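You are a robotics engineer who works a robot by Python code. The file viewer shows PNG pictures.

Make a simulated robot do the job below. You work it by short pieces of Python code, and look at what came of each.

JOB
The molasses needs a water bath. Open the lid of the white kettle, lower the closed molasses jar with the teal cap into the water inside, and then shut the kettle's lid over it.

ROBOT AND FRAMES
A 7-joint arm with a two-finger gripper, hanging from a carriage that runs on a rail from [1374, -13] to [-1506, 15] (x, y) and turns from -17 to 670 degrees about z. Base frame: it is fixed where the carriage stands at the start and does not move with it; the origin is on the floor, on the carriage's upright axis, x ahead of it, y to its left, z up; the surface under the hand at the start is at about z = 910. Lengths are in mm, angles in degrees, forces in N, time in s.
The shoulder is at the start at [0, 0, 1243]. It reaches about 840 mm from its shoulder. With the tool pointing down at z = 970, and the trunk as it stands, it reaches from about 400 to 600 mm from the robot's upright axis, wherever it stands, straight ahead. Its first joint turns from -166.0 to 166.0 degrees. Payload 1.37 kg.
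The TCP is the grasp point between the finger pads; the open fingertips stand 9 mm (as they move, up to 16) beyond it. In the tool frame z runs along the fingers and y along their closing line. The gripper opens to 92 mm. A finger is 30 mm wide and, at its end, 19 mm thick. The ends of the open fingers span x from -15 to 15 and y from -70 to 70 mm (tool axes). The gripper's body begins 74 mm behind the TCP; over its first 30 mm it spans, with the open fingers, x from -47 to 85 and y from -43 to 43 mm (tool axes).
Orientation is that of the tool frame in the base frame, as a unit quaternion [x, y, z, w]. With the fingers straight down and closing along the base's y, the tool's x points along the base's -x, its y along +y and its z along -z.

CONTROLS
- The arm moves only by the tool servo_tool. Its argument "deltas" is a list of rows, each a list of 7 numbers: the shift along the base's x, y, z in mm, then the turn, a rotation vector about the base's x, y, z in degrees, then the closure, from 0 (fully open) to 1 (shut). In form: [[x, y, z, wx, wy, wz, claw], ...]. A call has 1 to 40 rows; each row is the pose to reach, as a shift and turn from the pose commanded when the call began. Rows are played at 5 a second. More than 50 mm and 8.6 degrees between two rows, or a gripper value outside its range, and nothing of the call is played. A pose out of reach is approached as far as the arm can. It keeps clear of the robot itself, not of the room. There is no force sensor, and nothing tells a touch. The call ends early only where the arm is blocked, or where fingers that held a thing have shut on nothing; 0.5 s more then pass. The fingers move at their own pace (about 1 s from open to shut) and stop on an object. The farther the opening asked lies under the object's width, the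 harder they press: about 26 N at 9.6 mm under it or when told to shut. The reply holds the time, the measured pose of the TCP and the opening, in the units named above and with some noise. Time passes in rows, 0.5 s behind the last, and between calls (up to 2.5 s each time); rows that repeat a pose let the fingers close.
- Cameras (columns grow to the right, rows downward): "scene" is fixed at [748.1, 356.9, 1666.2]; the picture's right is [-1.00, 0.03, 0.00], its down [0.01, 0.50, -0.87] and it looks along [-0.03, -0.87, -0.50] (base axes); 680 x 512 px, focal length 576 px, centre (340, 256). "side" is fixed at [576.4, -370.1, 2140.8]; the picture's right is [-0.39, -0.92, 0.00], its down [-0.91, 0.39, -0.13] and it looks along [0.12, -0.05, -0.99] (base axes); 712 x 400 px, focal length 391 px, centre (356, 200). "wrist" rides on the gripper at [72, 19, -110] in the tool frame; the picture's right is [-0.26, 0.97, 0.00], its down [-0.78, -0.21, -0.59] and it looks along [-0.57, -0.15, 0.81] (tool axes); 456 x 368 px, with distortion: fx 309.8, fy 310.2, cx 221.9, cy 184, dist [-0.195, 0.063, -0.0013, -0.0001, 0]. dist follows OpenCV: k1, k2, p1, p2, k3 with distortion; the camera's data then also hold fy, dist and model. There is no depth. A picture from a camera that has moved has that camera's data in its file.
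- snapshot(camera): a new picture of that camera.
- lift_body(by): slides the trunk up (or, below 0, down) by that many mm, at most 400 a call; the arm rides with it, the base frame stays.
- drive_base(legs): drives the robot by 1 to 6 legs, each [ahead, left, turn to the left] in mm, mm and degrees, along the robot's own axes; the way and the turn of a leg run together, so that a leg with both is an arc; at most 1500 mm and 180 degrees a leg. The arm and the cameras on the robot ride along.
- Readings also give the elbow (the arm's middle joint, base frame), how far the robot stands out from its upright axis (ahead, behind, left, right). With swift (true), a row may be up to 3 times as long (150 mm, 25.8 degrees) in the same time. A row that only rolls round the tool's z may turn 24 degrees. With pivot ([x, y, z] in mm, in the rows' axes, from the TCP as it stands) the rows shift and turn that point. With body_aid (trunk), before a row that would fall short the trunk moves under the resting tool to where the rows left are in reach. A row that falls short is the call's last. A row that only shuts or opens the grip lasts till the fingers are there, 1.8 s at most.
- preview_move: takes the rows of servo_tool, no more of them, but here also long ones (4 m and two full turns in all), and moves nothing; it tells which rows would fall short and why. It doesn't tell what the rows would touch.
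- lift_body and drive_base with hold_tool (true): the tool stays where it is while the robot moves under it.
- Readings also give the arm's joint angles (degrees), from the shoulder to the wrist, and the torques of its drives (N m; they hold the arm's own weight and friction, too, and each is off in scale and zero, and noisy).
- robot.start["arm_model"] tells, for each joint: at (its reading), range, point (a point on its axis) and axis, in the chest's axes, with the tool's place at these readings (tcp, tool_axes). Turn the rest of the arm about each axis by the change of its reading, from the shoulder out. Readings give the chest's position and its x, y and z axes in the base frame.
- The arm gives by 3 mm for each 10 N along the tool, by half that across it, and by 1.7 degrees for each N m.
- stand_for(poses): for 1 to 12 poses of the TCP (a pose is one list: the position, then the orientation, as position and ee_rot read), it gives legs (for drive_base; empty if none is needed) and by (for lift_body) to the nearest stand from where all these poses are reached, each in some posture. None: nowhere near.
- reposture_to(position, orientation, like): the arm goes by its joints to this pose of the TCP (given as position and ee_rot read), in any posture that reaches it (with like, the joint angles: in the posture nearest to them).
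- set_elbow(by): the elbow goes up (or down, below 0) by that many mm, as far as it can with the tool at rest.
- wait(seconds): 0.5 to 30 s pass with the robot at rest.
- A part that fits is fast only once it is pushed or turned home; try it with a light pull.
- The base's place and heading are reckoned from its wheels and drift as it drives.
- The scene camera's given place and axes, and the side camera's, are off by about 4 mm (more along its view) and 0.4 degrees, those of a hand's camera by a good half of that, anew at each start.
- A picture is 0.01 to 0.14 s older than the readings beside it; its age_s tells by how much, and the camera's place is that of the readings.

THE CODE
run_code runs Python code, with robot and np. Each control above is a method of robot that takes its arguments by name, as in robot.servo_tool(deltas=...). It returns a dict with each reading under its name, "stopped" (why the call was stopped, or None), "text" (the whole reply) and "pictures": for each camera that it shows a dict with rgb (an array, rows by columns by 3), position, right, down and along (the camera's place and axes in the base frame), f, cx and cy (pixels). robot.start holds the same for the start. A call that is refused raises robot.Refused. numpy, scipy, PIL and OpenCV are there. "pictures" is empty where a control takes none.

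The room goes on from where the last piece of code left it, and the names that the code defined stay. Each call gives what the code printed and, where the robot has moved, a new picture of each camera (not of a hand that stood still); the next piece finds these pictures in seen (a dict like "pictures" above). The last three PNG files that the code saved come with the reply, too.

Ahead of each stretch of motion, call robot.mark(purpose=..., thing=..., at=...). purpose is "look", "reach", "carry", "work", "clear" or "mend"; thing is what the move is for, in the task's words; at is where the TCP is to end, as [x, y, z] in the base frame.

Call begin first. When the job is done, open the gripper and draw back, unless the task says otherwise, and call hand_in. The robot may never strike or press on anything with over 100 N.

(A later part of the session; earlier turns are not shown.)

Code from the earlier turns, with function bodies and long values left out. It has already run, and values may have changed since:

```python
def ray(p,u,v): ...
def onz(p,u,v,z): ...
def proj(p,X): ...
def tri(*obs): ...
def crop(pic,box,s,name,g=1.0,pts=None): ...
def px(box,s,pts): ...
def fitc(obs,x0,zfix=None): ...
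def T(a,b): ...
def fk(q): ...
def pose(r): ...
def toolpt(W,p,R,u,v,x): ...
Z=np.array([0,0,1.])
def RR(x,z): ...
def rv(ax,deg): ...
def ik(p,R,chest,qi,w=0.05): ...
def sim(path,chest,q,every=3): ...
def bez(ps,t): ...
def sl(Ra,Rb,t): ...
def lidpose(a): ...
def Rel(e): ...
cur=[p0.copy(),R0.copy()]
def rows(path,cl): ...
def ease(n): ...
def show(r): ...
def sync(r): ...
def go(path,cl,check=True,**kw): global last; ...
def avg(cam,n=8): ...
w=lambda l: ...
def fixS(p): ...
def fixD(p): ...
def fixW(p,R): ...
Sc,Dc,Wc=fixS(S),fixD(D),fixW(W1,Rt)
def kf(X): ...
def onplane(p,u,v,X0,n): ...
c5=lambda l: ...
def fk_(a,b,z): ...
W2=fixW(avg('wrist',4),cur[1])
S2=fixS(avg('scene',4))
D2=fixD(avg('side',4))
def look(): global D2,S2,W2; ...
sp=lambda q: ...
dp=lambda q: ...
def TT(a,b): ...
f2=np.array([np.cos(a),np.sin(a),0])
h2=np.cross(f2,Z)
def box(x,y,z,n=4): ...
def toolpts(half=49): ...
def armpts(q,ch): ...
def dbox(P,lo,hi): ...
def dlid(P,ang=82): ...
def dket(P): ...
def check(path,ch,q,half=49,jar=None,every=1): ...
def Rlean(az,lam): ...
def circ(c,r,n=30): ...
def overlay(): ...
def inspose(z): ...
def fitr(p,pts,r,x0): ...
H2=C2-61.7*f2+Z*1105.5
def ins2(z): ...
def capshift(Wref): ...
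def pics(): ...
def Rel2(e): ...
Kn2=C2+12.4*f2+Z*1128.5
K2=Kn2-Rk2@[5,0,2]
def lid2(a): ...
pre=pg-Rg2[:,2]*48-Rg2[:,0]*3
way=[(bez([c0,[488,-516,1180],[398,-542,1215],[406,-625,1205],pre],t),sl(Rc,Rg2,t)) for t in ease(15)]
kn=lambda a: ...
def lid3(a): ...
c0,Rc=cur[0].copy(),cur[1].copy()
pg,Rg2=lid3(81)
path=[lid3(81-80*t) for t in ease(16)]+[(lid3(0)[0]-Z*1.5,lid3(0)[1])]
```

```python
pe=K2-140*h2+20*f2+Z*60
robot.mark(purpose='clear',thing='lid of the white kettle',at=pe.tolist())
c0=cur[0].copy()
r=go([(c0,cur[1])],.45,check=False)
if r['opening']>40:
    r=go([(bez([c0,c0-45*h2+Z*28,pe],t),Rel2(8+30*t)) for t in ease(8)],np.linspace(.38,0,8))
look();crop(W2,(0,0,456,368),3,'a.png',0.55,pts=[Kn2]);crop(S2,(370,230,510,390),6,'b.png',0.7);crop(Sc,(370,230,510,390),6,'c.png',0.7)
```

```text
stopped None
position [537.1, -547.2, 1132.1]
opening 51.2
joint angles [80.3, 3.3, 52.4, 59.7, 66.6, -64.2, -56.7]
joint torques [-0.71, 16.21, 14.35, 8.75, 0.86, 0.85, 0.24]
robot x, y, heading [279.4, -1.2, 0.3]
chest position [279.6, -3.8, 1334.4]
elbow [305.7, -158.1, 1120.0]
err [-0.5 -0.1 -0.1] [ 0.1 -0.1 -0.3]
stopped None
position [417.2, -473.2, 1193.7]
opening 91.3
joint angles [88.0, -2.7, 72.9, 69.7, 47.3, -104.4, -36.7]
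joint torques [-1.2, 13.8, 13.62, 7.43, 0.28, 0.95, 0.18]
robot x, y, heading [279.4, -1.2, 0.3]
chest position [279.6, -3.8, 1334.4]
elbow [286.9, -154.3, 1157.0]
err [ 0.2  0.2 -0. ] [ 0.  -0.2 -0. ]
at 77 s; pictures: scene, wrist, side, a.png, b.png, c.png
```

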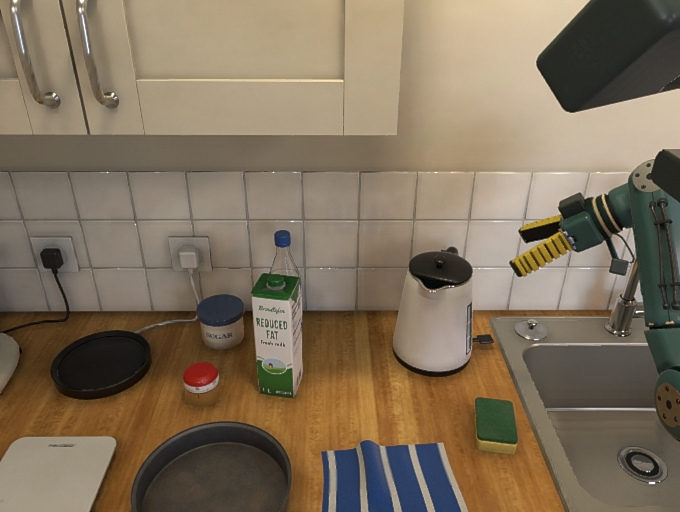

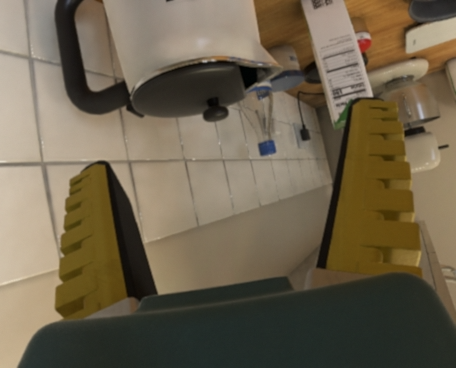

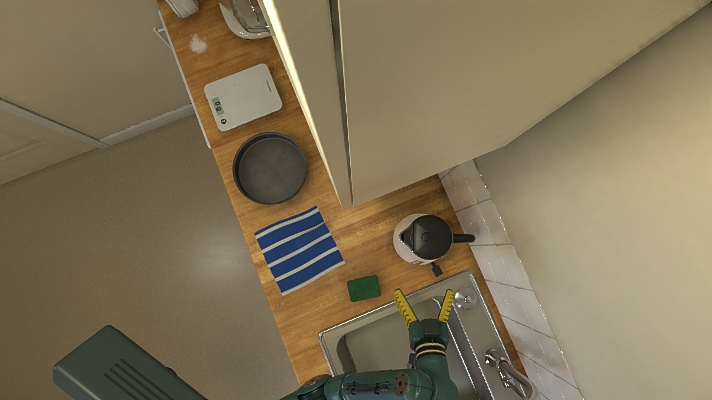

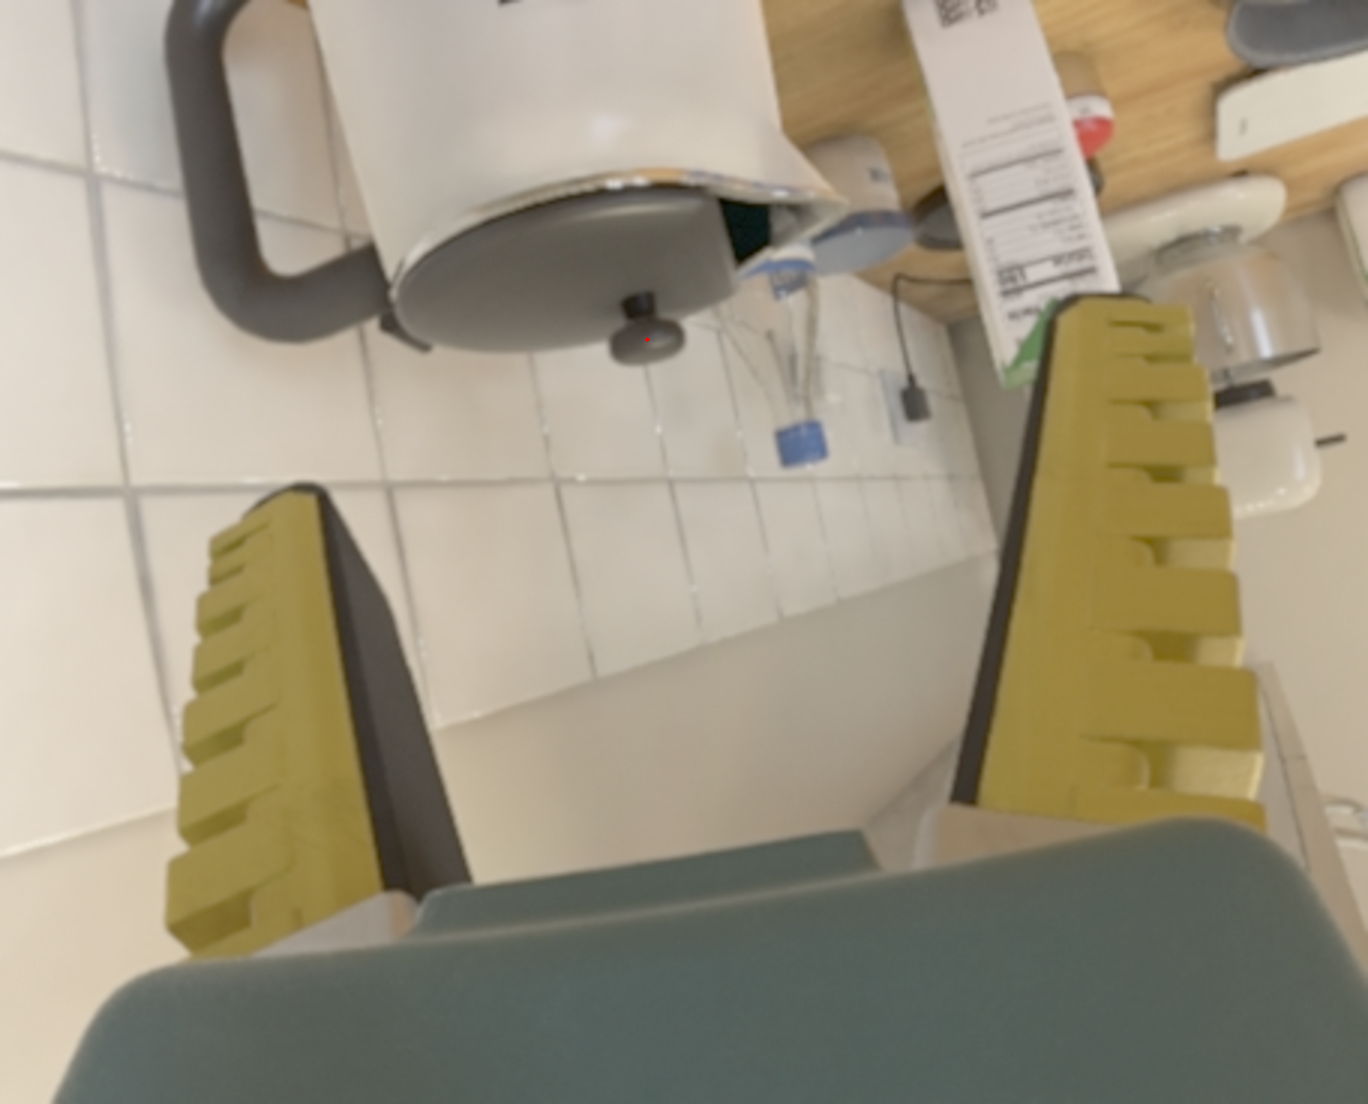

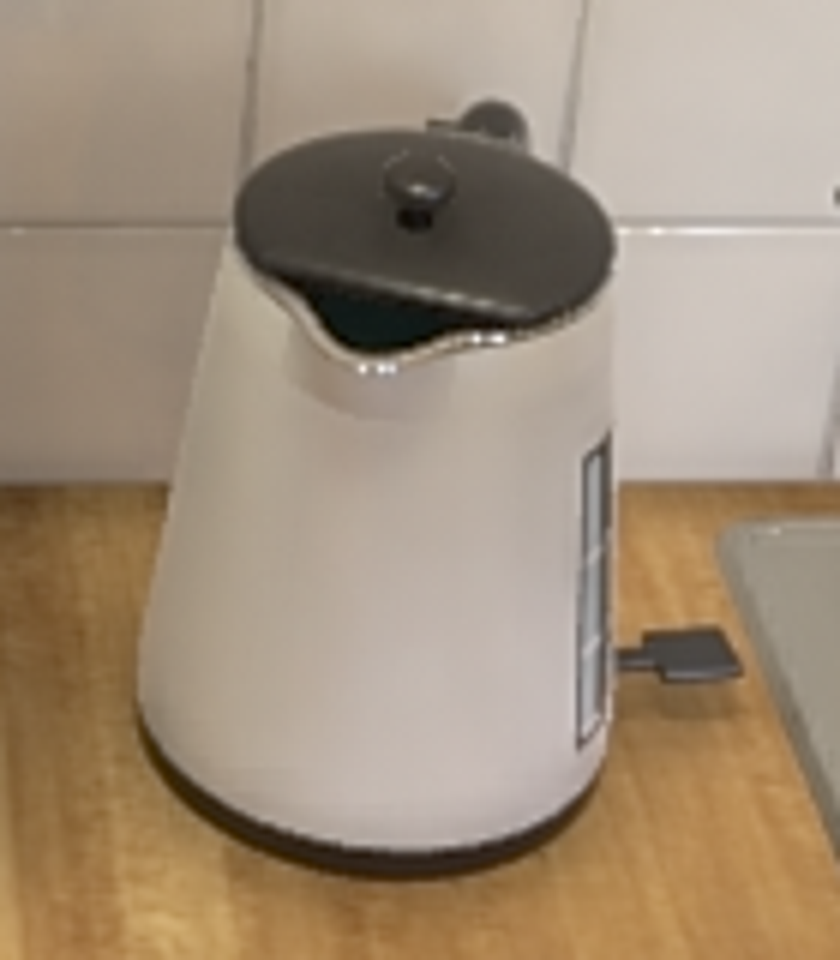

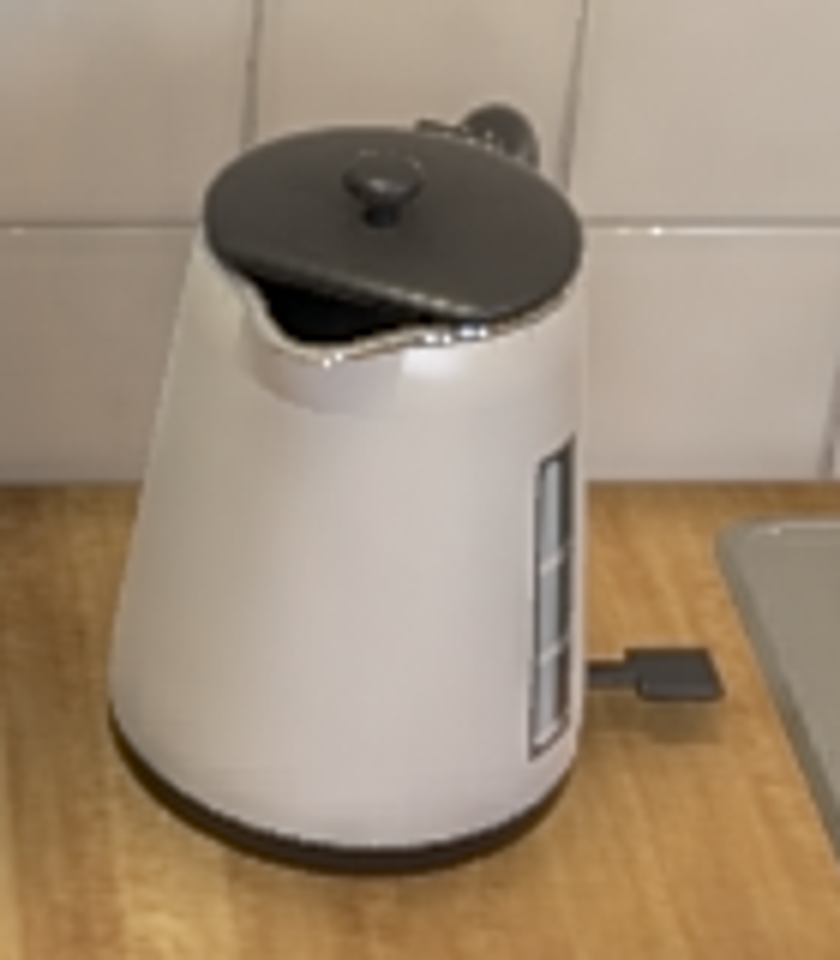

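Request:
hand_in()

```text
Handed in.
```

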